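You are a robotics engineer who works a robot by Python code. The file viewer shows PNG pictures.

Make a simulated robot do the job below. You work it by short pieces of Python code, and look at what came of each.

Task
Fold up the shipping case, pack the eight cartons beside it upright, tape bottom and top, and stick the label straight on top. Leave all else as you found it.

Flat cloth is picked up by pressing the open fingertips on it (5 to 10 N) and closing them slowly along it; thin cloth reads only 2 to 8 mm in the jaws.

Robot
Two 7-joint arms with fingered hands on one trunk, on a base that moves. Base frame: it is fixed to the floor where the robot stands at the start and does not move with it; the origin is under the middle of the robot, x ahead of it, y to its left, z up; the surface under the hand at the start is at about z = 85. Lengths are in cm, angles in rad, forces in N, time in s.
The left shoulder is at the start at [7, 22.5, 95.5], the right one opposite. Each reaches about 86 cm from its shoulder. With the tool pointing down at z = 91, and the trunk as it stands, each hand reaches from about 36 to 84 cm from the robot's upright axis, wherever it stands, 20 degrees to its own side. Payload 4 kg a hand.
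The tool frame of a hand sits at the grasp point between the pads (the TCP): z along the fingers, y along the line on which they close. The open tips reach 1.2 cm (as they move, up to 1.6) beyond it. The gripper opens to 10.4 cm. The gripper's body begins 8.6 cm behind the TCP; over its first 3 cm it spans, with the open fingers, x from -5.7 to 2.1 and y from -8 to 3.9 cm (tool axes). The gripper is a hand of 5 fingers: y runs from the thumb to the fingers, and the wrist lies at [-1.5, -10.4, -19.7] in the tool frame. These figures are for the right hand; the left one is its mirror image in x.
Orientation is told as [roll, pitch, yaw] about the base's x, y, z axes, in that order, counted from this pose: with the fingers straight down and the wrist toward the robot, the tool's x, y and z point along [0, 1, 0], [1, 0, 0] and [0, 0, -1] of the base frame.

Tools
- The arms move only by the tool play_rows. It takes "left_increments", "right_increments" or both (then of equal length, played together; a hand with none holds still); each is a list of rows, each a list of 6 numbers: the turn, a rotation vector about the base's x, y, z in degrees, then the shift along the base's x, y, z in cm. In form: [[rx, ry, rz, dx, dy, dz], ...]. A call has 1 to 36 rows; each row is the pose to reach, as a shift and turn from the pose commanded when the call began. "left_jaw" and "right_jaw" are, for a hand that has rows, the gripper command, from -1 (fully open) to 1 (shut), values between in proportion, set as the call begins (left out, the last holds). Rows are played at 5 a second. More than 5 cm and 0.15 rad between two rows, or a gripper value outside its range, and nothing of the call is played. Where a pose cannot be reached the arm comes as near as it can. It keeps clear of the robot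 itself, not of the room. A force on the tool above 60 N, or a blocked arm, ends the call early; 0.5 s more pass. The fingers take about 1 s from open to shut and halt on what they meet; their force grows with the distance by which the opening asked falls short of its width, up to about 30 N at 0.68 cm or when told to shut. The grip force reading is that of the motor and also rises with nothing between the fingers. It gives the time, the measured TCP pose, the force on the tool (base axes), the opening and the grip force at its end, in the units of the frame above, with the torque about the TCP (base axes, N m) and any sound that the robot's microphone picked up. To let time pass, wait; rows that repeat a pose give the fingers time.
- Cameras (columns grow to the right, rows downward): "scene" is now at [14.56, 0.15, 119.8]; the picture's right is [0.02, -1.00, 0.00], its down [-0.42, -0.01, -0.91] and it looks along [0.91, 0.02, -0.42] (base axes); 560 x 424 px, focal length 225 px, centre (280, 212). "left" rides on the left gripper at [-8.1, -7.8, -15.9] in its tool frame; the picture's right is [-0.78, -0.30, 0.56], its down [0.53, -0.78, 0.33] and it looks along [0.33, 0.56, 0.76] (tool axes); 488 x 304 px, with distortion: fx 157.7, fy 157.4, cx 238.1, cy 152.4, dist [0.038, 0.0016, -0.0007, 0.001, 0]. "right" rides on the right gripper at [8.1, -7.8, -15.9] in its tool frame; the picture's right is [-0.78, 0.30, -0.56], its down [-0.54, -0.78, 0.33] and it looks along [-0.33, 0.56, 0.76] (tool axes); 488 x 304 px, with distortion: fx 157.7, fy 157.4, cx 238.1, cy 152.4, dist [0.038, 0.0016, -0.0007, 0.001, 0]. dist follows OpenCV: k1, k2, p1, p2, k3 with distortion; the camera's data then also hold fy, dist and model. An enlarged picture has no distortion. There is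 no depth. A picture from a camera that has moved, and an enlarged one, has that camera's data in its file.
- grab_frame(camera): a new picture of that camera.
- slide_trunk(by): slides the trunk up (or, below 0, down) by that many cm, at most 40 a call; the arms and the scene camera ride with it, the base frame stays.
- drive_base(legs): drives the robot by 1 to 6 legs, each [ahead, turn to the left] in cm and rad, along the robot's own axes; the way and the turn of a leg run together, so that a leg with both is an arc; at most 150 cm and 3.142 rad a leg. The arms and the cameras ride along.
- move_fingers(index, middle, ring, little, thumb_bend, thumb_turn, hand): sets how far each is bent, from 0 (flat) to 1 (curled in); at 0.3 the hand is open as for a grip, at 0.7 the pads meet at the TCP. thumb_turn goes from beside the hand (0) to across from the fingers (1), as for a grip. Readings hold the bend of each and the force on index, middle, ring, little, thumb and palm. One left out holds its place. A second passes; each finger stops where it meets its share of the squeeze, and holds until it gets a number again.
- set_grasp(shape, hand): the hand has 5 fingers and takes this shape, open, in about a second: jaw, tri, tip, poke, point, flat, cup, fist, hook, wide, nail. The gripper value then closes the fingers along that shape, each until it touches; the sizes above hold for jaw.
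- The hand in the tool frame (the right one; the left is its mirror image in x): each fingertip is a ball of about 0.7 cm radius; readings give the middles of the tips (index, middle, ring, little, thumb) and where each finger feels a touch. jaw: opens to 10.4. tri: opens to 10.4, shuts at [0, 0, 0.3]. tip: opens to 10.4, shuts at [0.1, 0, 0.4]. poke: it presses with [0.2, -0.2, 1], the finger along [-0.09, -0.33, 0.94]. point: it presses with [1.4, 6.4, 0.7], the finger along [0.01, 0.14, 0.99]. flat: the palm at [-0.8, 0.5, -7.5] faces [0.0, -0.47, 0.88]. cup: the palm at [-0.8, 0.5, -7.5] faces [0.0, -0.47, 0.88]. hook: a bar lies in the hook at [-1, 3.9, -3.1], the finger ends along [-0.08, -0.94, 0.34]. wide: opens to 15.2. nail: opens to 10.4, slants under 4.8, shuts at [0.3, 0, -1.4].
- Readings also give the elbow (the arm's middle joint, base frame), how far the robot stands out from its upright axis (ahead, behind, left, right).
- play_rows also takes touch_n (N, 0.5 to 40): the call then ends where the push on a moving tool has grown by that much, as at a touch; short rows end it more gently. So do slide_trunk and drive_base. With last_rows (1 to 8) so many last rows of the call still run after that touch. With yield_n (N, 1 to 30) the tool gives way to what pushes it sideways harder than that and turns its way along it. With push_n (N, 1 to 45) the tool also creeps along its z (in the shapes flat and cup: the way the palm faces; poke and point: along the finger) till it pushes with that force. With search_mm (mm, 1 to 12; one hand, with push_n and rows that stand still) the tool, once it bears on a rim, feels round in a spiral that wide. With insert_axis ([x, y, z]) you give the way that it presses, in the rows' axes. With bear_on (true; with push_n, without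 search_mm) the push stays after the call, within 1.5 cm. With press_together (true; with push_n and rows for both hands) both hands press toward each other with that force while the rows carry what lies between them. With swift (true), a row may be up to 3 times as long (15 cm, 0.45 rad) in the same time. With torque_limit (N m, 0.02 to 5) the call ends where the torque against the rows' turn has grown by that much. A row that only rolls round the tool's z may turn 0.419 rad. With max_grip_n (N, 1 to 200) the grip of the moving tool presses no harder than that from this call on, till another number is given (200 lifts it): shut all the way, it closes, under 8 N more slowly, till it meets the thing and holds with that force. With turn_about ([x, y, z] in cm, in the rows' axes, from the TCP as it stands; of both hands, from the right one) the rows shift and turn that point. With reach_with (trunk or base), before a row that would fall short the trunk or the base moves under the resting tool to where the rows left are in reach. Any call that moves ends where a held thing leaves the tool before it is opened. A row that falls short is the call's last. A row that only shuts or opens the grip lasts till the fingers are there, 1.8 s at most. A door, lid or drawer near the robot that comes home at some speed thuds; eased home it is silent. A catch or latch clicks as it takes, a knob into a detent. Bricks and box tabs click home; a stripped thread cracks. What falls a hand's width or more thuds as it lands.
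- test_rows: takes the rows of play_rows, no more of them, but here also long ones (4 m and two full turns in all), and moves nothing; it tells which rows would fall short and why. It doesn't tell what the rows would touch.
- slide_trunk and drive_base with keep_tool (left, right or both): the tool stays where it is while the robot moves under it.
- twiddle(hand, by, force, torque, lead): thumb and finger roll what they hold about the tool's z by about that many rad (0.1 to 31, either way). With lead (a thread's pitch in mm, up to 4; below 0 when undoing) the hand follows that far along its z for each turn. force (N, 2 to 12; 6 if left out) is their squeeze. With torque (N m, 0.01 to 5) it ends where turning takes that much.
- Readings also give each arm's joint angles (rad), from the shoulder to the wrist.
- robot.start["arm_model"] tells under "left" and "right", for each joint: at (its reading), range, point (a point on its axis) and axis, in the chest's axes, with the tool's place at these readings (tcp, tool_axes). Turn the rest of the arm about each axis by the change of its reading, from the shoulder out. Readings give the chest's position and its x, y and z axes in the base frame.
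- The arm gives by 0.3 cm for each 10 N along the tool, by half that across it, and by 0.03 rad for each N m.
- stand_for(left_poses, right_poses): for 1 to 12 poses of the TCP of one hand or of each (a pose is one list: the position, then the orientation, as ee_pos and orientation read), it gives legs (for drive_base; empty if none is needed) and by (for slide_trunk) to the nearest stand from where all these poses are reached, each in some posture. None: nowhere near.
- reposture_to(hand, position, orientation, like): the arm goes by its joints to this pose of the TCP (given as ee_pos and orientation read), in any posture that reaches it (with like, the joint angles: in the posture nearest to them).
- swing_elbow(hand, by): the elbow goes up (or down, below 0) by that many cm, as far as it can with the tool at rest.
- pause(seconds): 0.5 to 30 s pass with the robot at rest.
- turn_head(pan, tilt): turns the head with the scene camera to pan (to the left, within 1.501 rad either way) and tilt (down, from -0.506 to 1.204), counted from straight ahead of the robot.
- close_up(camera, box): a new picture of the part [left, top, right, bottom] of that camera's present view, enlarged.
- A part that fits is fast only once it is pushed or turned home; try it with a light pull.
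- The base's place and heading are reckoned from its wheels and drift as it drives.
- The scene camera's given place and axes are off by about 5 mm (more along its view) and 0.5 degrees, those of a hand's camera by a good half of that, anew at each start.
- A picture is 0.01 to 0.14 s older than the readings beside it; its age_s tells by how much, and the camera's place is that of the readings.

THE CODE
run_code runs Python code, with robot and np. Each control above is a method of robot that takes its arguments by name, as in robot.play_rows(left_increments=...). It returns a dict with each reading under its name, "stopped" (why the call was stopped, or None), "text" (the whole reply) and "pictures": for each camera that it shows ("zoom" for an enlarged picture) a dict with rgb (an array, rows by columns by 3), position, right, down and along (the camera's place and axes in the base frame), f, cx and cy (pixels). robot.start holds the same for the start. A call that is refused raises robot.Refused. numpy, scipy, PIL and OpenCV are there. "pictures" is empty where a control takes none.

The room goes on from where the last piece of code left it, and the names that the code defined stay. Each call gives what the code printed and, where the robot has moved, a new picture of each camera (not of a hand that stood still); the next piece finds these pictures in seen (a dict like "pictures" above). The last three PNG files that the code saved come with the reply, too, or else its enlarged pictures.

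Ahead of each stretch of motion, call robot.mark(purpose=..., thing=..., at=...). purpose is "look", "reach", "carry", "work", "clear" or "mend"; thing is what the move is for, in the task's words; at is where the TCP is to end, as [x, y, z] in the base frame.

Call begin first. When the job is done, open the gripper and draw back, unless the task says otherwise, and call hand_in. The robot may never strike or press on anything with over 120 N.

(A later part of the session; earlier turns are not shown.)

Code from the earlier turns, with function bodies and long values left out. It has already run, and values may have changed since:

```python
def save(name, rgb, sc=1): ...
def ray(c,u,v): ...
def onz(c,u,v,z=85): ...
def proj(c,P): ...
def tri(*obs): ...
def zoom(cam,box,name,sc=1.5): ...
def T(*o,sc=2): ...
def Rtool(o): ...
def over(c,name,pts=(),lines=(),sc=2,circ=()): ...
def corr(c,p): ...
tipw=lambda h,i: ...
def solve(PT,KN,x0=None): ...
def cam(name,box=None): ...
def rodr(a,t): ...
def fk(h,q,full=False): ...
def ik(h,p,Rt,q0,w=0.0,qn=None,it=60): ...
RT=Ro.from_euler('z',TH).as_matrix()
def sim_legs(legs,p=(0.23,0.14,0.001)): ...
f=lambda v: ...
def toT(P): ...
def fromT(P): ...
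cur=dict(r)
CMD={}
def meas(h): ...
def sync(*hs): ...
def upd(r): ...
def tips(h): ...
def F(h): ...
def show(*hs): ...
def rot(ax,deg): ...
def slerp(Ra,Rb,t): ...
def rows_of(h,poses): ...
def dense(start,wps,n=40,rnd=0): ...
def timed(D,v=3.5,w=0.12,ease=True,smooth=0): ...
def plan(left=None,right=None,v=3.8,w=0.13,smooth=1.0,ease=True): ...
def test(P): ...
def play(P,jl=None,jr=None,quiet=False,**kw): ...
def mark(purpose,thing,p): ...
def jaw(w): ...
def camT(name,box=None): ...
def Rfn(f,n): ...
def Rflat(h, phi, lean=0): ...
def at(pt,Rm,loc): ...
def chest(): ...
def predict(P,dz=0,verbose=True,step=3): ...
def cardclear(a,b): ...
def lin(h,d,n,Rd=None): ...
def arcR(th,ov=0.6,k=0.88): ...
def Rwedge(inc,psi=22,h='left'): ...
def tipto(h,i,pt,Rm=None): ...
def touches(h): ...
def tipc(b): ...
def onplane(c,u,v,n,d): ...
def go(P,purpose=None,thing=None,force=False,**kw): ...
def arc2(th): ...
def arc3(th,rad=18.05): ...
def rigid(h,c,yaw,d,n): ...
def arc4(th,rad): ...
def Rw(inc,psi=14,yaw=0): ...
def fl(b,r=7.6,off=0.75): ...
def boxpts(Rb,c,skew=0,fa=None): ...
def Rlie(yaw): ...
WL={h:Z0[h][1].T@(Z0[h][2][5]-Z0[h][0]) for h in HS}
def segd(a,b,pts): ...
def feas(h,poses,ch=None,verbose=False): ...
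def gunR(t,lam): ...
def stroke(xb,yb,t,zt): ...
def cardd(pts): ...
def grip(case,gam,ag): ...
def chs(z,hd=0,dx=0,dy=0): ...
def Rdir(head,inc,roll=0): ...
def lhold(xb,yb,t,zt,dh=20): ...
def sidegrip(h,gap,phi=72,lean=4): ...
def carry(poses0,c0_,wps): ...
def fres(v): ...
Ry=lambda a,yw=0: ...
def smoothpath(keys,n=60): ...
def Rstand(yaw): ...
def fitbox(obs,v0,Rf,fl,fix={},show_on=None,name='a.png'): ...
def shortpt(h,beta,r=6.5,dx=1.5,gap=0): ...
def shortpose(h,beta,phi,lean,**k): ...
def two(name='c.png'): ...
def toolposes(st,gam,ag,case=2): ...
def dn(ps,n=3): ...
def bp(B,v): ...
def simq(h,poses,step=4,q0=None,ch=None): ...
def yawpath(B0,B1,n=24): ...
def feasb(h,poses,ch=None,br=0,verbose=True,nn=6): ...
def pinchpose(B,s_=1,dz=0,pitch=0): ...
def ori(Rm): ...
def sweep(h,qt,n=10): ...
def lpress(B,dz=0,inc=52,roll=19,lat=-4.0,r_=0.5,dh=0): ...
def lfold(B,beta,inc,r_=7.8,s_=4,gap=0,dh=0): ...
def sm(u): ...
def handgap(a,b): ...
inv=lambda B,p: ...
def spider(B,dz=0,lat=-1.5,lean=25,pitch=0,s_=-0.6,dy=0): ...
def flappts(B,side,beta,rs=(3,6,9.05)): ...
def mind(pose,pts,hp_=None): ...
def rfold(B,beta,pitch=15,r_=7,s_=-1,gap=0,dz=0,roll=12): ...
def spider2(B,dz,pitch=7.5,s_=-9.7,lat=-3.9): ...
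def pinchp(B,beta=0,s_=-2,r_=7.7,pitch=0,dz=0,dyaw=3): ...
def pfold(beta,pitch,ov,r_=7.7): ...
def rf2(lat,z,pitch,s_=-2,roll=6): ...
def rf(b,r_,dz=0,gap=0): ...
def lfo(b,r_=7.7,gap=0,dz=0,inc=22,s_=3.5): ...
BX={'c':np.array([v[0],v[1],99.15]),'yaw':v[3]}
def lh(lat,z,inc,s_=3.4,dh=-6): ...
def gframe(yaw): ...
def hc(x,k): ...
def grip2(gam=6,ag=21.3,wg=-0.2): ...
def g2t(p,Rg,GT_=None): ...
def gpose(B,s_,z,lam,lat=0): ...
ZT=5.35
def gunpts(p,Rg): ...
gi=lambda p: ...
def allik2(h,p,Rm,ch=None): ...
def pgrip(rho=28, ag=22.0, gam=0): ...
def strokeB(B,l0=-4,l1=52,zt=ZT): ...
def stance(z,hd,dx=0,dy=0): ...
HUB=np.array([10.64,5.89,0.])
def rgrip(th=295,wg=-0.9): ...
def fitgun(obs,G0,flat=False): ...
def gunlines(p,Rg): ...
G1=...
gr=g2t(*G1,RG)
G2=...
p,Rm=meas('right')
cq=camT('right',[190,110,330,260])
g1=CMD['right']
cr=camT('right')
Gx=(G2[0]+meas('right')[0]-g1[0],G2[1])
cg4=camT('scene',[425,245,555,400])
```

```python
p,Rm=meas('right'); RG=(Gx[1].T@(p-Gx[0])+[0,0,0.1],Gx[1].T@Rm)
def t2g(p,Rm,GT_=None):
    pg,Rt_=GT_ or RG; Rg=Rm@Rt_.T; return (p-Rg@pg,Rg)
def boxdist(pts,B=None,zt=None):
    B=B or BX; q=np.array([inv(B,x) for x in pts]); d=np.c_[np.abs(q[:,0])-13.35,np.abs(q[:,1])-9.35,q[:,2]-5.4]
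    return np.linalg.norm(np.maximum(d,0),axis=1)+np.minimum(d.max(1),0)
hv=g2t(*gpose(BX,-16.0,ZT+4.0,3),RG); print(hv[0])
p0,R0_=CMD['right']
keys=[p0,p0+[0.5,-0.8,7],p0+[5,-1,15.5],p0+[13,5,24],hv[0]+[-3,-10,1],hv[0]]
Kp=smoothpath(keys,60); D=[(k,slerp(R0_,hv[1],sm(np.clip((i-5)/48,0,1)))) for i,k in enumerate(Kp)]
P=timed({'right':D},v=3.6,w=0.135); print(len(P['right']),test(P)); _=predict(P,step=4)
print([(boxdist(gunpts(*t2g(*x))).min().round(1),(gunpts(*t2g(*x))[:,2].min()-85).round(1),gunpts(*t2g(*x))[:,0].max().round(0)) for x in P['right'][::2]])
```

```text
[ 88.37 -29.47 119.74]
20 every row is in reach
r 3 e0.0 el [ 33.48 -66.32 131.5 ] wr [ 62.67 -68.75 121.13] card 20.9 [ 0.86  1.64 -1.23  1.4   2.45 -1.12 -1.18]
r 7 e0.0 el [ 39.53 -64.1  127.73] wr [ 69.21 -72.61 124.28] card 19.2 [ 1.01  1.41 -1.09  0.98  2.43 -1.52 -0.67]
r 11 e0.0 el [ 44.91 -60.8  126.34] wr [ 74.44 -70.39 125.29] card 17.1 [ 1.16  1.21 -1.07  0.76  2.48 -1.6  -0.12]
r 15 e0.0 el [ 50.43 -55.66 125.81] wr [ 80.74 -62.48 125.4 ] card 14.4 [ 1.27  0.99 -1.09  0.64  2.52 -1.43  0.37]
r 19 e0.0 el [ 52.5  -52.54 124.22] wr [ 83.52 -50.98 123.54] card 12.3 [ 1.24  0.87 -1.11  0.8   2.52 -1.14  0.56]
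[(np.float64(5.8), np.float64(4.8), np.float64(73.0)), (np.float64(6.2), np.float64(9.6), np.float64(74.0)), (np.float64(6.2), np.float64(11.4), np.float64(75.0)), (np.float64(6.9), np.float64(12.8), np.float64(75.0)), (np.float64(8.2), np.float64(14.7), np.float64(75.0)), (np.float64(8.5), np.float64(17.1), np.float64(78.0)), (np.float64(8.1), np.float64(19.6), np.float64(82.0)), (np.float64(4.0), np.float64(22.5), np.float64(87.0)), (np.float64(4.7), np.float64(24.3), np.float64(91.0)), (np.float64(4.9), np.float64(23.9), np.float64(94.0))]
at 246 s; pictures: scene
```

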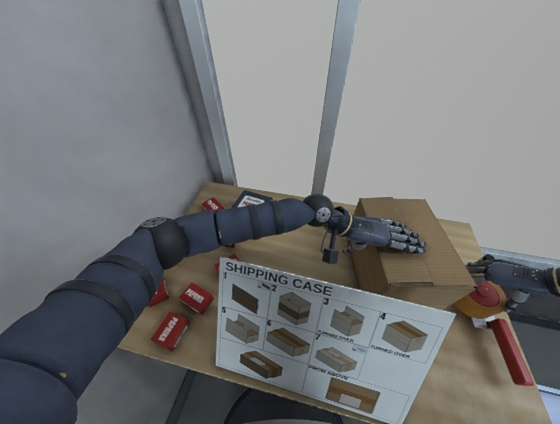

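```python
keys=[p0,p0+[0.5,0,7.5],p0+[5,2,17.5],p0+[13.5,8,26],hv[0]+[-2.5,-9,1.2],hv[0]]
Kp=smoothpath(keys,60); D=[(k,slerp(R0_,hv[1],sm(np.clip((i-6)/48,0,1)))) for i,k in enumerate(Kp)]
P=timed({'right':D},v=3.6,w=0.135); print(min(boxdist(gunpts(*t2g(*x))).min() for x in P['right']),min((a+b@WL['right'])[1] for a,b in P['right']))
r=go(P,'carry','tape gun'); print(cur['right_touch'],cur['right_grip_force'])
Gx=t2g(*meas('right')); cz=camT('scene',[330,40,560,300]); over(cz,'a.png',lines=gunlines(*Gx)); cl=camT('left'); cr=camT('right'); two()
```

```text
3.9383580303769605 -68.66884158922346
r p [ 88.2  -29.33 119.62] err [-0.17  0.14 -0.12] 0.3deg F [ 1.19 -0.79 -5.1 ] w 9.85 ff [17.2, 15.1, 5.3, 0.0, 33.2, 0.0] el [ 52.44 -52.67 123.38] q [1.197, 0.86, -1.004, 0.815, 2.435, -1.152, 0.59]
[[0.59, 5.51, -1.06], [-1.06, 5.6, 0.41], [-2.63, 4.98, 0.03], None, [-0.07, -5.05, -1.26]] 29.9
at 250 s; pictures: scene, right, a.png, c.png
```

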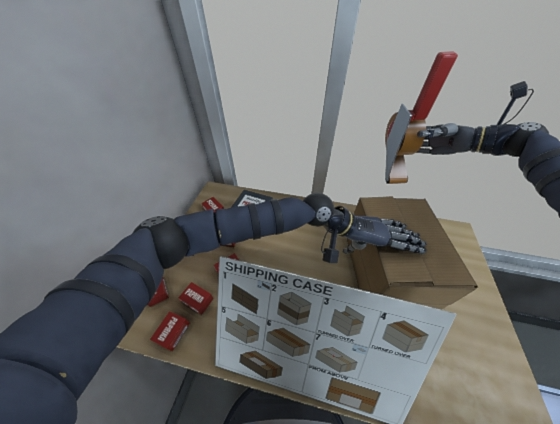

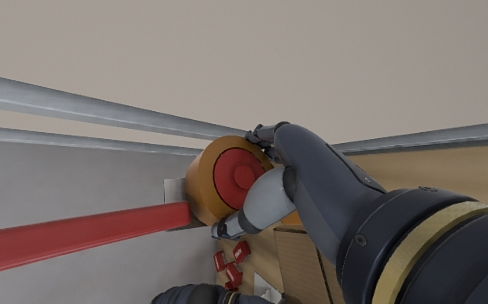

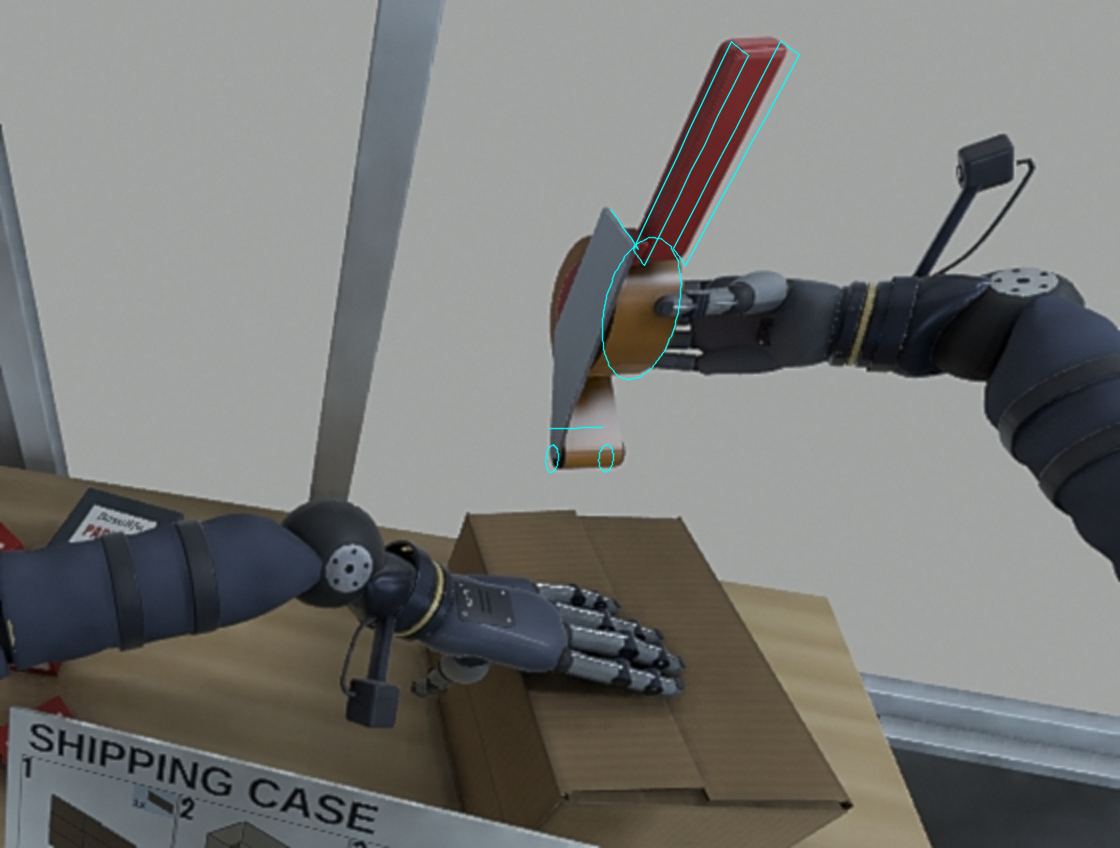

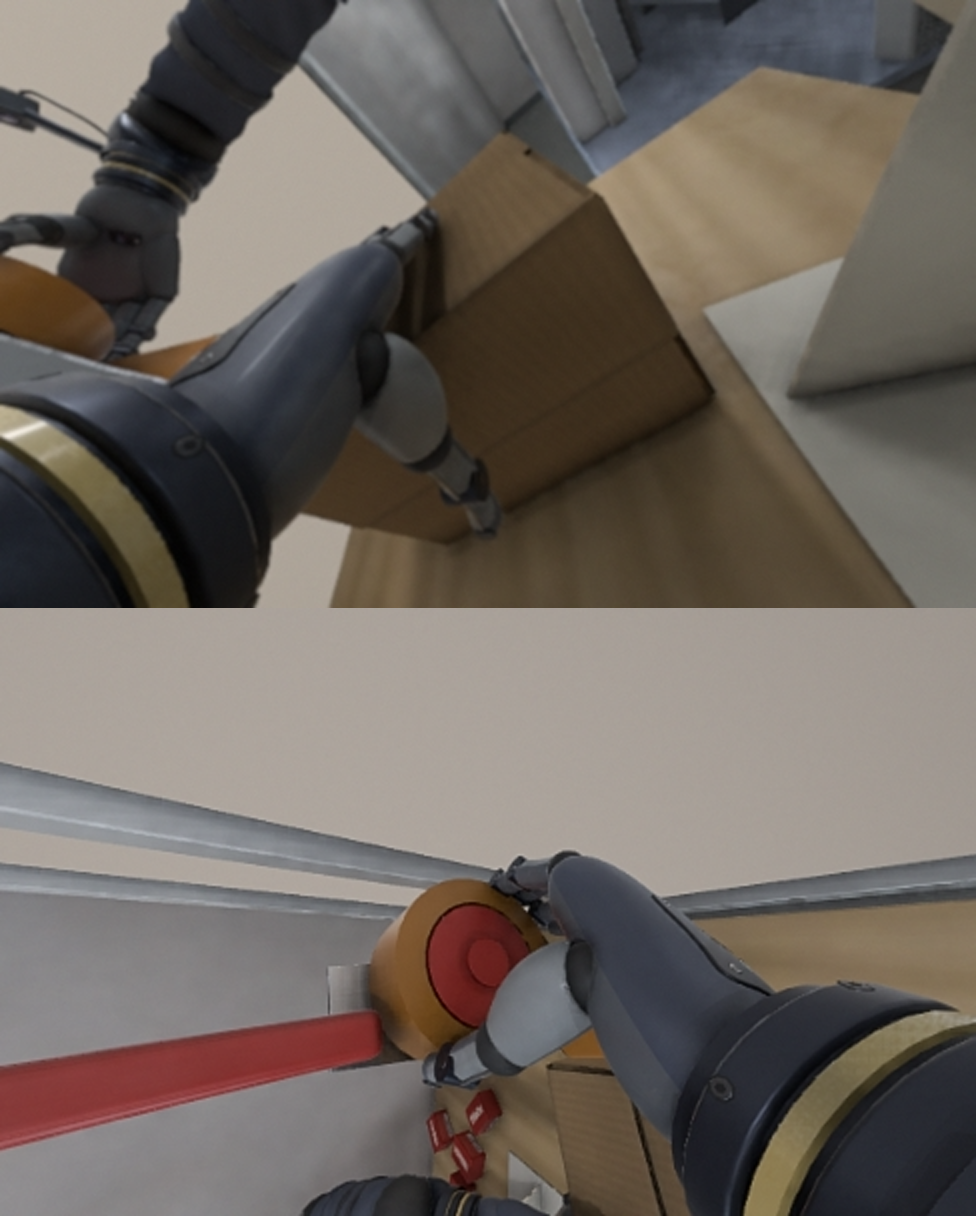

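```python
cg=camT('scene',[350,45,470,215]); over(cg,'a.png'); cz=camT('scene',[335,180,505,320]); over(cz,'b.png'); cq=camT('right',[150,120,330,250]); over(cq,'c.png')
```

```text
at 250 s; pictures: a.png, b.png, c.png
```

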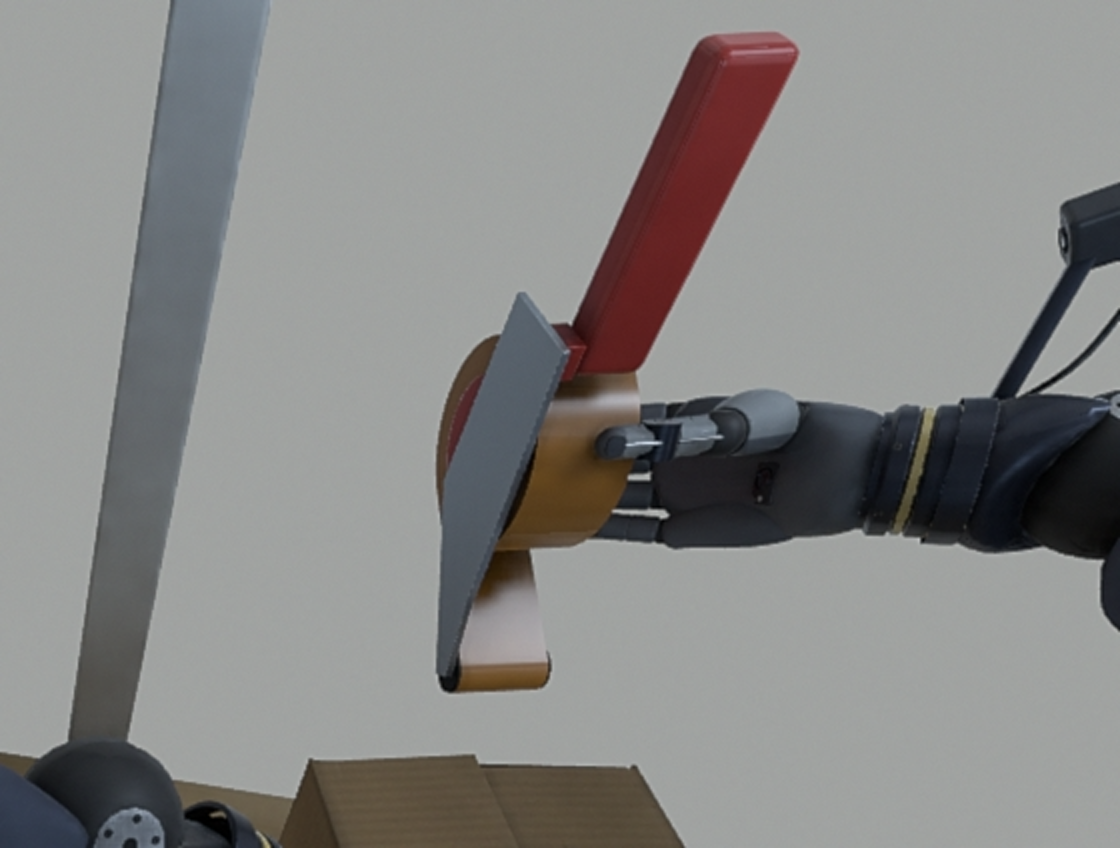

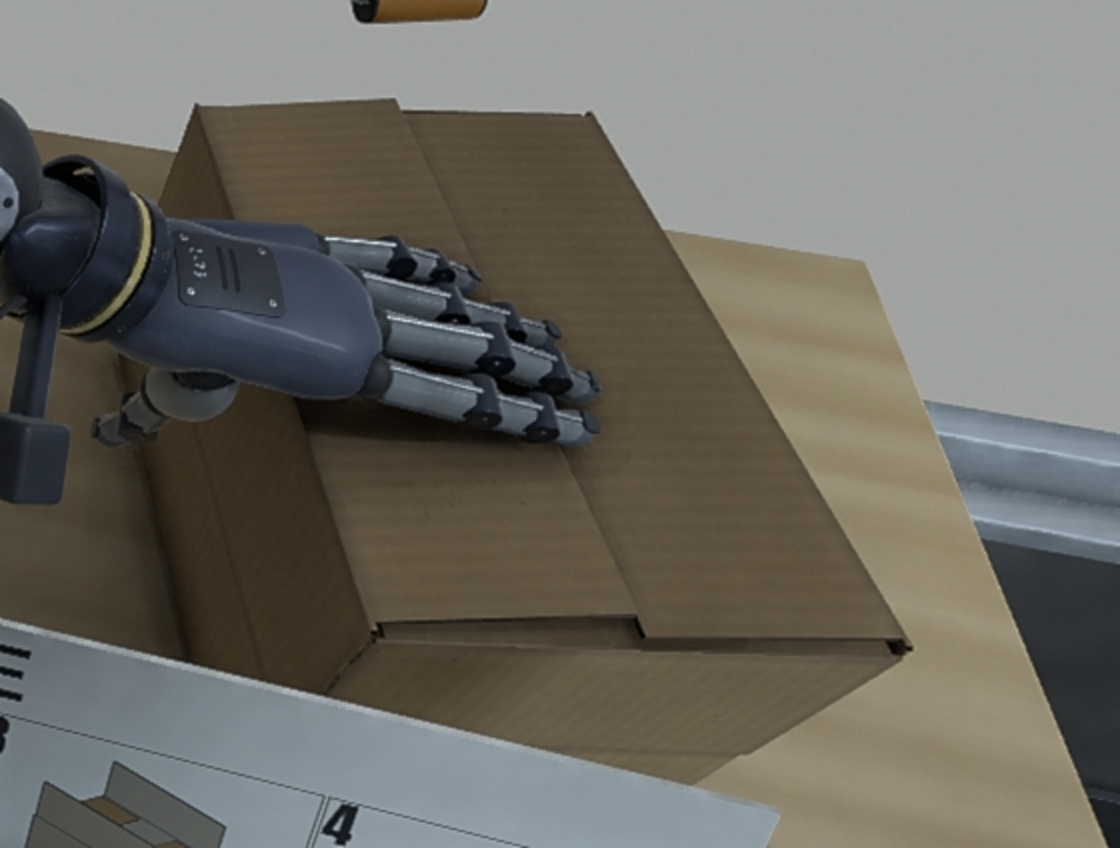

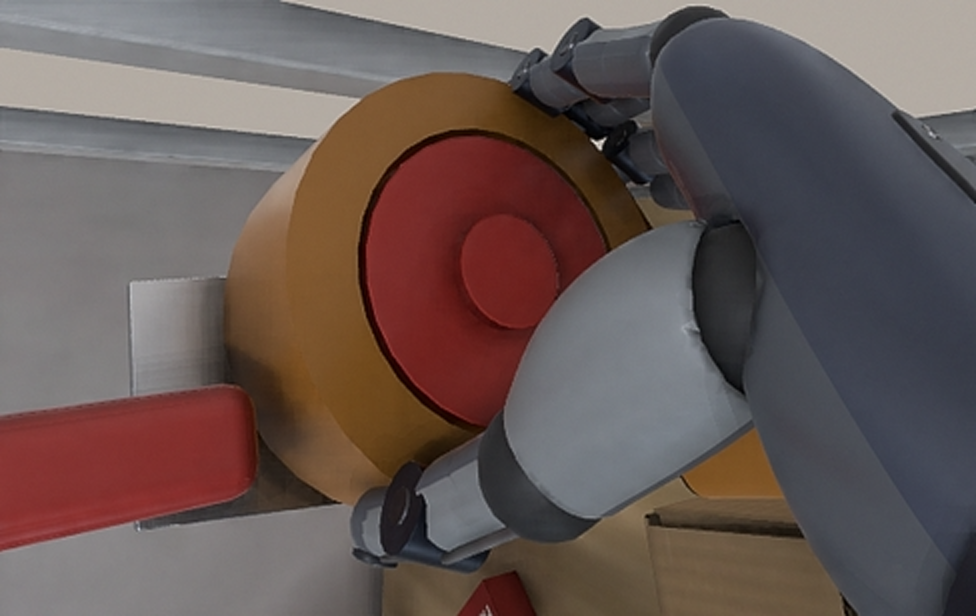

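```python
Gf=fitgun([('rb',cg,452,675),('rt',cg,542,668),('p2',cg,524,294),('p1',cg,569,350),((29.5,3.3,0.2),cg,748,42),('hub',cq,510,270),('p2',cq,131,281),('p1',cq,137,528)],Gx)
p,Rm=meas('right'); RG=(Gf[1].T@(p-Gf[0]),Gf[1].T@Rm); over(cg,'a.png',lines=gunlines(*Gf))
obs=[(('y-',1,-1,'t'),cz,394,99),(('y-',1,1,'t'),cz,636,616),(('y+',1,1,'t'),cz,646,636),(('x+',1,-1,'w'),cz,379,640),(('x+',1,1,'w'),cz,904,656),(('y-',1,-1,'w'),cz,194,106),(('y+',1,-1,'w'),cz,593,115),(('x+',-1,1,'w'),cz,747,755),(('y-',1,1,'w'),cl,598,194),(('y-',-1,1,'w'),cl,678,333),(('y+',1,1,'w'),cl,506,131),(('y-',-1,-1,'w'),cl,366,528)]
v,Pn=fitbox(obs,[67,-33.5,99.1,104,2,0,0,90,88],Rstand,[('y+',1),('y-',1)],show_on=cz,name='b.png')
BX={'c':np.array([v[0],v[1],99.15]),'yaw':v[3]}; print(inv(BX,Gf[0]), [inv(BX,Pn[k]) for k in (('y-',1,-1,'t'),('y+',1,-1,'t'),('y-',1,1,'t'),('y+',1,1,'t'))])
```

```text
gunfit [ 0.39 -0.83  0.24 -2.8  -0.26  1.3 ] res 1.9
fit [ 67.06 -33.2   99.18 104.23   2.36   0.01   0.01  89.17  89.22] res 1.6
[-16.12   0.89   9.44] [array([-13.1 ,   0.03,   5.55]), array([-12.35,  -0.03,   5.56]), array([12.35,  0.03,  5.56]), array([13.1 , -0.03,  5.56])]
at 250 s; pictures: a.png, b.png
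```

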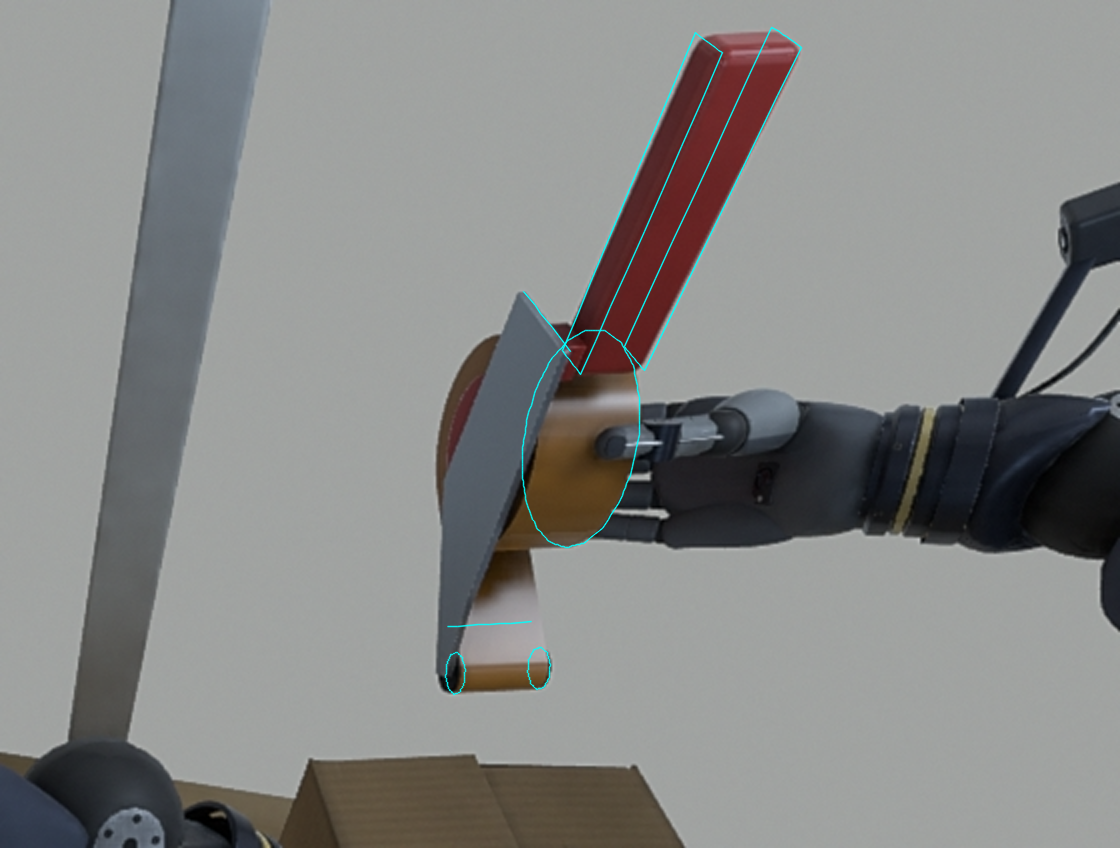

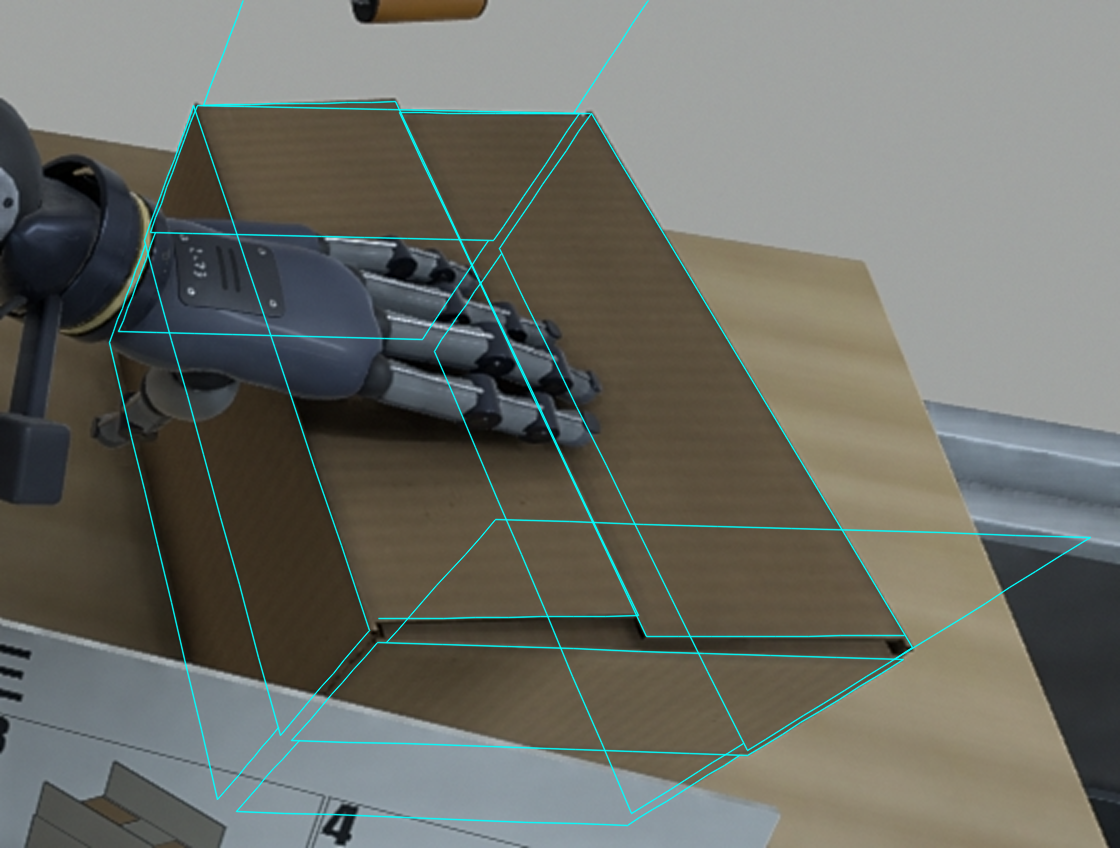

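```python
def gp(s_,z,lam,lat=0,dy=0,B=None):
    B=B or BX; return g2t(bp(B,[s_,lat,z]),gunR(B['yaw']+90+dy,lam),RG)
ZT=5.45; ZL=ZT-4.4
P=plan(right=[gp(-15.9,ZT+1,0,dy=-2),gp(-15.6,ZL,-2,dy=-2.4)],v=2.4)
pl,Rl=CMD['left']; n=len(P['right']); P['left']=[(pl+[0,0,-0.8*min(1,(i+1)/4)],Rl) for i in range(n)]
r=go(P,'reach','tape on the bottom of the shipping case')
P={'right':[gp(s_,ZL,-2,dy=-2.4) for s_ in (-15.3,-15.0,-14.7,-14.45,-14.2,-14.0)]}
r=go(P,'work','tape on the bottom of the shipping case',touch_n=3.5); show('left'); print(inv(BX,t2g(*meas('right'),RG)[0]))
cq=camT('right',[200,170,400,304]); over(cq,'c.png')
```

```text
r p [ 88.48 -29.24 110.71] err [-0.04  0.04  0.01] 0.2deg F [ 0.18 -0.13 -4.6 ] w 9.86 ff [19.2, 16.0, 5.2, 0.1, 36.4, 0.1] el [ 51.88 -50.75 119.23] q [1.037, 0.791, -0.949, 0.721, 2.461, -1.105, 0.52]
l p [ 62.09 -26.38  98.73] err [ 0.38 -0.43  1.27] 4.0deg F [-0.56  0.29  9.  ] w 15.98 ff [2.8, 5.4, 0.6, 0.9, 0.0, 0.0] el [ 44.4   16.46 115.71] q [1.101, 0.066, -1.485, 1.367, 1.655, -0.606, -0.679]
r p [ 86.94 -29.56 110.62] err [-0.02  0.11 -0.08] 0.5deg F [ 3.48  0.28 -4.7 ] w 10.08 ff [19.4, 17.3, 5.3, 0.0, 36.7, 0.0] el [ 50.23 -52.85 118.9 ] q [0.977, 0.857, -0.929, 0.85, 2.475, -1.054, 0.536]
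l p [ 62.12 -26.37  98.72] err [ 0.4  -0.43  1.26] 4.0deg F [-0.95 -0.26  9.1 ] w 16.01 ff [2.0, 5.8, 0.8, 0.7, 0.0, 0.0] el [ 44.4   16.46 115.71] q [1.101, 0.066, -1.485, 1.367, 1.656, -0.607, -0.681]
[-14.09  -0.07   0.92]
at 253 s; pictures: scene, right, left, c.png
```

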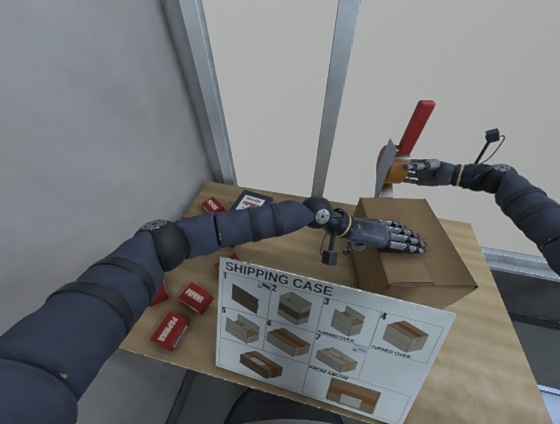

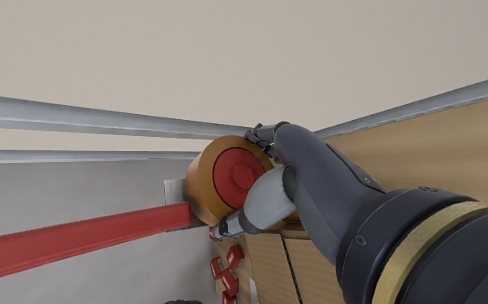

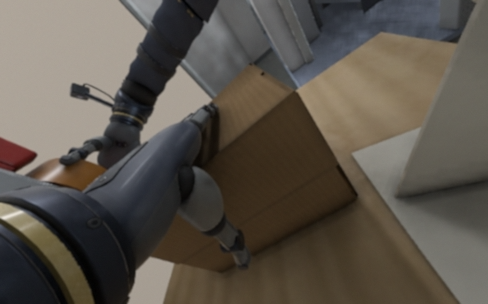

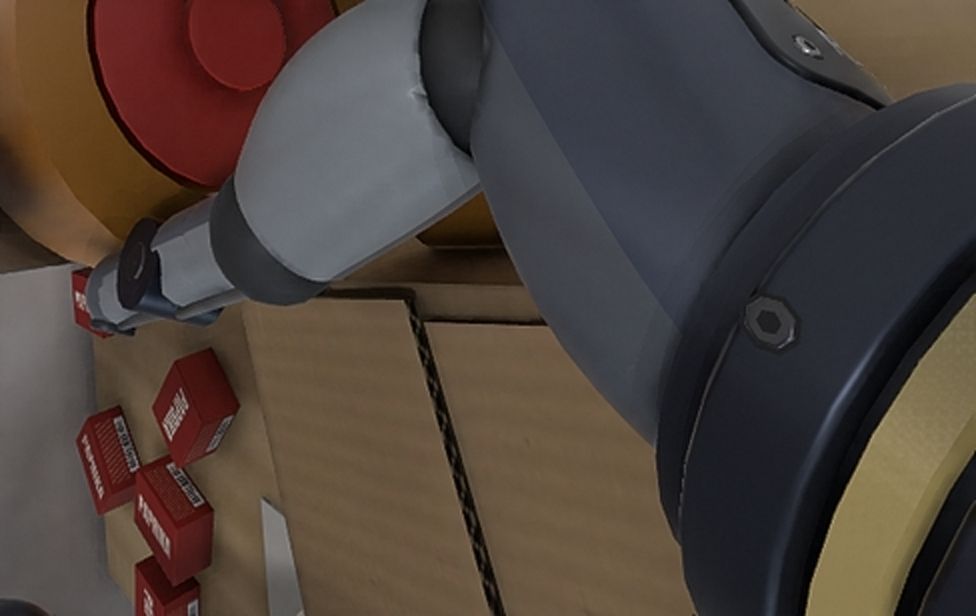

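```python
def rep():
    Fm=RT.T@np.array(cur.get('right_mean force',cur['right_contact_force']))+[0,0,4.1]
    print('roller',inv(BX,t2g(*meas('right'),RG)[0]),'F(s,lat,z)',(rot('z',-BX['yaw'])@Fm)[[1,0,2]]*[1,-1,1],'tq',meas('right')[1].T@RT.T@np.array(cur['right_torque']),'L',(rot('z',-BX['yaw'])@F('left'))[[1,0,2]]*[1,-1,1], cur['stopped'])
    for l in cur['text'].split('\n'):
        if any(w in l for w in ('sound','heard','short','slid','left the')): print('  >>',l)
P={'right':[gp(-13.8,ZL+dz,-2,dy=-2.4) for dz in (0,0,0.4,1.0,1.7,2.3,2.6,2.6,2.6)]}
r=go(P,'work','tape on the bottom of the shipping case',quiet=True); rep()
cq=camT('right',[200,170,400,304]); over(cq,'c.png'); cz=camT('scene',[335,150,505,320]); over(cz,'b.png')
```

```text
roller [-14.15  -0.15   3.52] F(s,lat,z) [-5.27  0.21 -0.35] tq [-0.03 -0.   -0.62] L [ 2.26 -1.07  9.3 ] None
  >> heard: rip, rip
at 256 s; pictures: scene, right, c.png, b.png
```

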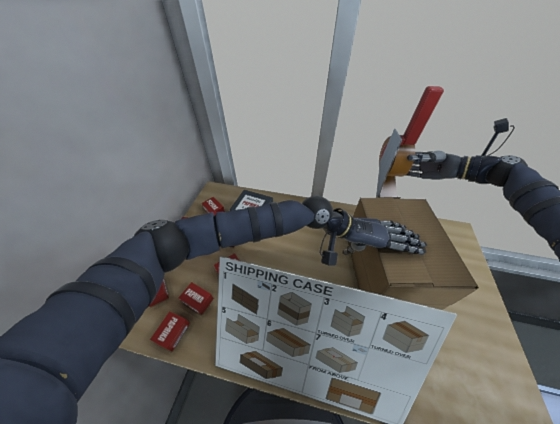

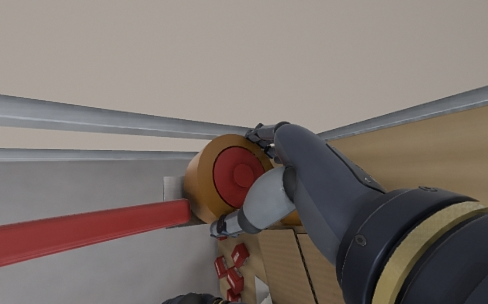

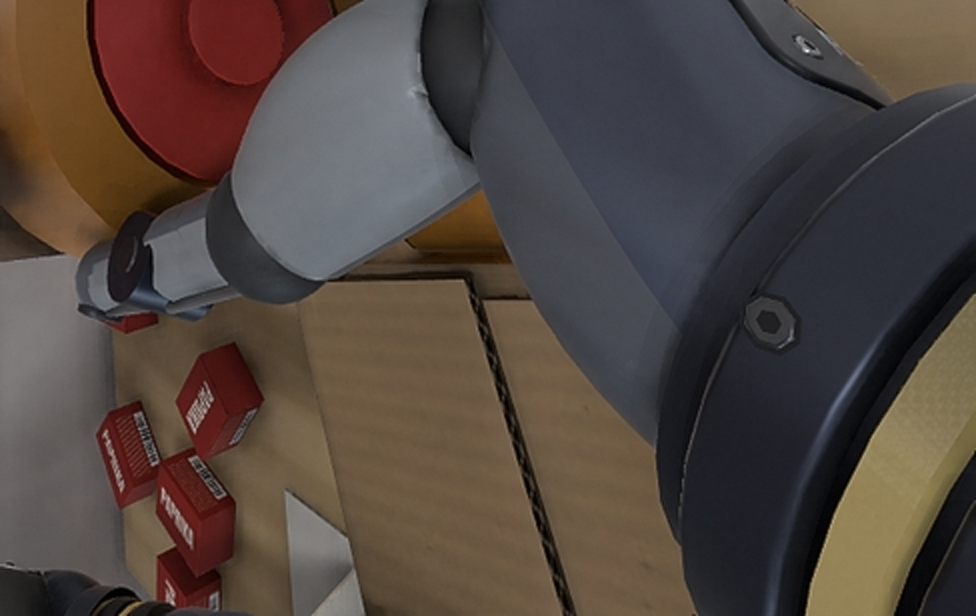

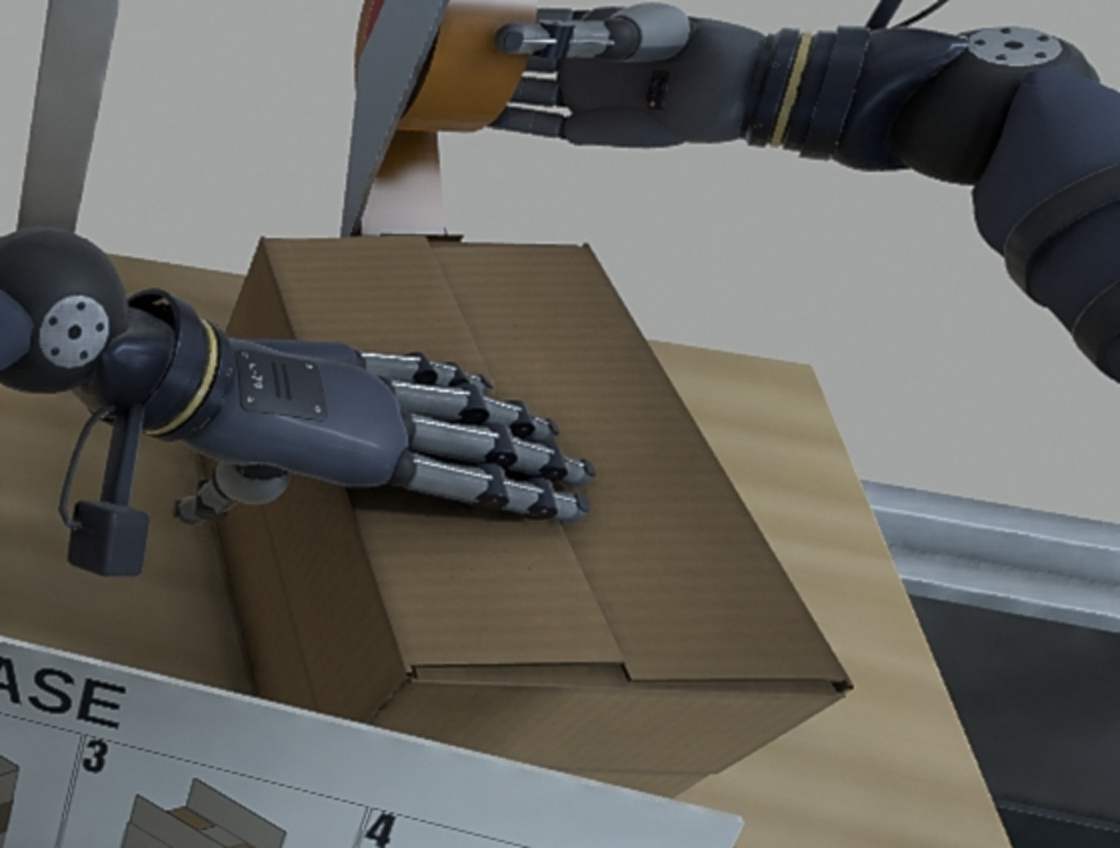

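```python
import inspect
np.set_printoptions(precision=2,suppress=True)
for n in ['BX','RG','GP','HUB','FT','FLAT','MID','JM','WL','R0','CMD','CAL','CARD','GH','G2','ZT','SE','ZL','lf','TH','OFF']:
    print(n, globals()[n])
```

```text
BX {'c': array([ 67.06, -33.2 ,  99.15]), 'yaw': np.float64(104.22702043995359)}
RG (array([10.71,  5.84,  1.22]), array([[ 0.85, -0.53,  0.05],
       [ 0.53,  0.85,  0.03],
       [ 0.06,  0.  , -1.  ]]))
GP {'rt': (0, 0, 2.33), 'rb': (0, 0, -2.35), 'hub': (10.64, 5.89, 3.06), 'bt': (1.2, 2.57, 2.44), 'bb': (1.2, 2.57, -2.35), 'p1': (18.14, 1.81, -2.45), 'p2': (18.14, 7.39, -2.5), 'he': (29.5, 3.3, 1.6), 'hs': (16.7, 3.3, 1.6)}
HUB [10.64  5.89  0.  ]
FT [[-1.14  9.52 -2.51]
 [ 1.06 10.72 -1.89]
 [ 3.32  9.85 -2.42]
 [ 5.51  7.47 -3.59]
 [-4.15  5.68 -4.69]]
FLAT {'left': array([[-1.14,  9.52, -2.51],
       [ 1.06, 10.72, -1.89],
       [ 3.32,  9.85, -2.42],
       [ 5.51,  7.47, -3.59],
       [-4.15,  5.68, -4.69]]), 'right': array([[ 1.14,  9.52, -2.51],
       [-1.06, 10.72, -1.89],
       [-3.32,  9.85, -2.42],
       [-5.51,  7.47, -3.59],
       [ 4.15,  5.68, -4.69]])}
MID {'left': array([ 0.92, 10.61, -2.04]), 'right': array([-1.03, 10.53, -2.02])}
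JM [-1.1   5.75  0.4 ]
WL {'left': array([  1.49, -10.44, -19.72]), 'right': array([ -1.49, -10.45, -19.72])}
R0 [[ 0.  1.  0.]
 [ 1.  0.  0.]
 [ 0.  0. -1.]]
CMD {'left': (array([ 61.71, -25.94,  97.46]), array([[ 0.99,  0.13,  0.04],
       [ 0.14, -0.94, -0.3 ],
       [ 0.  ,  0.3 , -0.95]])), 'right': (array([ 86.77, -29.72, 113.3 ]), array([[ 0.56,  0.81, -0.17],
       [ 0.06,  0.17,  0.98],
       [ 0.83, -0.56,  0.05]]))}
CAL {'scene': array([-0.19, -0.65, -0.23, -0.69, -0.55,  1.19]), 'left': array([-0.39, -0.02, -0.03, -0.21,  0.13,  0.16]), 'right': array([ 0.1 , -0.17,  0.06,  0.01,  0.11, -0.02])}
CARD [[ 46.9    7.3  111.8 ]
 [ 44.4    7.3  107.33]
 [ 41.9    7.3  102.87]
 [ 39.4    7.3   98.4 ]
 [ 36.9    7.3   93.93]
 [ 34.4    7.3   89.47]
 [ 31.9    7.3   85.  ]
 [ 46.81   2.05 111.8 ]
 [ 44.31   2.05 107.33]
 [ 41.81   2.05 102.87]
 [ 39.31   2.05  98.4 ]
 [ 36.81   2.05  93.93]
 [ 34.31   2.05  89.47]
 [ 31.81   2.05  85.  ]
 [ 46.73  -3.2  111.8 ]
 [ 44.23  -3.2  107.33]
 [ 41.73  -3.2  102.87]
 [ 39.23  -3.2   98.4 ]
 [ 36.73  -3.2   93.93]
 [ 34.23  -3.2   89.47]
 [ 31.73  -3.2   85.  ]
 [ 46.64  -8.45 111.8 ]
 [ 44.14  -8.45 107.33]
 [ 41.64  -8.45 102.87]
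 [ 39.14  -8.45  98.4 ]
 [ 36.64  -8.45  93.93]
 [ 34.14  -8.45  89.47]
 [ 31.64  -8.45  85.  ]
 [ 46.55 -13.7  111.8 ]
 [ 44.05 -13.7  107.33]
 [ 41.55 -13.7  102.87]
 [ 39.05 -13.7   98.4 ]
 [ 36.55 -13.7   93.93]
 [ 34.05 -13.7   89.47]
 [ 31.55 -13.7   85.  ]
 [ 46.46 -18.95 111.8 ]
 [ 43.96 -18.95 107.33]
 [ 41.46 -18.95 102.87]
 [ 38.96 -18.95  98.4 ]
 [ 36.46 -18.95  93.93]
 [ 33.96 -18.95  89.47]
 [ 31.46 -18.95  85.  ]
 [ 46.38 -24.2  111.8 ]
 [ 43.88 -24.2  107.33]
 [ 41.38 -24.2  102.87]
 [ 38.88 -24.2   98.4 ]
 [ 36.38 -24.2   93.93]
 [ 33.88 -24.2   89.47]
 [ 31.38 -24.2   85.  ]
 [ 46.29 -29.45 111.8 ]
 [ 43.79 -29.45 107.33]
 [ 41.29 -29.45 102.87]
 [ 38.79 -29.45  98.4 ]
 [ 36.29 -29.45  93.93]
 [ 33.79 -29.45  89.47]
 [ 31.29 -29.45  85.  ]
 [ 46.2  -34.7  111.8 ]
 [ 43.7  -34.7  107.33]
 [ 41.2  -34.7  102.87]
 [ 38.7  -34.7   98.4 ]
 [ 36.2  -34.7   93.93]
 [ 33.7  -34.7   89.47]
 [ 31.2  -34.7   85.  ]
 [ 46.9    7.3  111.8 ]
 [ 46.88   6.3  111.8 ]
 [ 46.87   5.3  111.8 ]
 [ 46.85   4.3  111.8 ]
 [ 46.83   3.3  111.8 ]
 [ 46.82   2.3  111.8 ]
 [ 46.8    1.3  111.8 ]
 [ 46.78   0.3  111.8 ]
 [ 46.77  -0.7  111.8 ]
 [ 46.75  -1.7  111.8 ]
 [ 46.73  -2.7  111.8 ]
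 [ 46.72  -3.7  111.8 ]
 [ 46.7   -4.7  111.8 ]
 [ 46.68  -5.7  111.8 ]
 [ 46.67  -6.7  111.8 ]
 [ 46.65  -7.7  111.8 ]
 [ 46.63  -8.7  111.8 ]
 [ 46.62  -9.7  111.8 ]
 [ 46.6  -10.7  111.8 ]
 [ 46.58 -11.7  111.8 ]
 [ 46.57 -12.7  111.8 ]
 [ 46.55 -13.7  111.8 ]
 [ 46.53 -14.7  111.8 ]
 [ 46.52 -15.7  111.8 ]
 [ 46.5  -16.7  111.8 ]
 [ 46.48 -17.7  111.8 ]
 [ 46.47 -18.7  111.8 ]
 [ 46.45 -19.7  111.8 ]
 [ 46.43 -20.7  111.8 ]
 [ 46.42 -21.7  111.8 ]
 [ 46.4  -22.7  111.8 ]
 [ 46.38 -23.7  111.8 ]
 [ 46.37 -24.7  111.8 ]
 [ 46.35 -25.7  111.8 ]
 [ 46.33 -26.7  111.8 ]
 [ 46.32 -27.7  111.8 ]
 [ 46.3  -28.7  111.8 ]
 [ 46.28 -29.7  111.8 ]
 [ 46.27 -30.7  111.8 ]
 [ 46.25 -31.7  111.8 ]
 [ 46.23 -32.7  111.8 ]
 [ 46.22 -33.7  111.8 ]
 [ 46.2  -34.7  111.8 ]]
GH (array([ 73.3 , -57.05,  87.7 ]), array([[-0.98, -0.19,  0.  ],
       [-0.19,  0.98,  0.  ],
       [ 0.  ,  0.  ,  1.  ]]))
G2 (array([ 73.43, -60.11,  87.7 ]), array([[-1. , -0.1,  0. ],
       [-0.1,  1. ,  0. ],
       [ 0. ,  0. ,  1. ]]))
ZT 5.45
SE 13.325000000000001
ZL 1.0499999999999998
lf [-0.23  0.97  0.  ]
TH [ 0. -9. -2.]
OFF [0. 0. 0.]
at 256 s; pictures: none, as the robot has not moved
```

```python
cs=camT('scene'); cz=camT('scene',[335,130,525,320]); cl=camT('left'); cr=camT('right')
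Gm=t2g(*meas('right'),RG)
over(cs,'a.png')
over(cz,'b.png',lines=gunlines(*Gm))
two()
rep()
```

```text
roller [-14.15  -0.15   3.52] F(s,lat,z) [-5.27  0.21 -0.35] tq [-0.03 -0.   -0.62] L [ 2.26 -1.07  9.3 ] None
  >> heard: rip, rip
at 256 s; pictures: a.png, b.png, c.png
```

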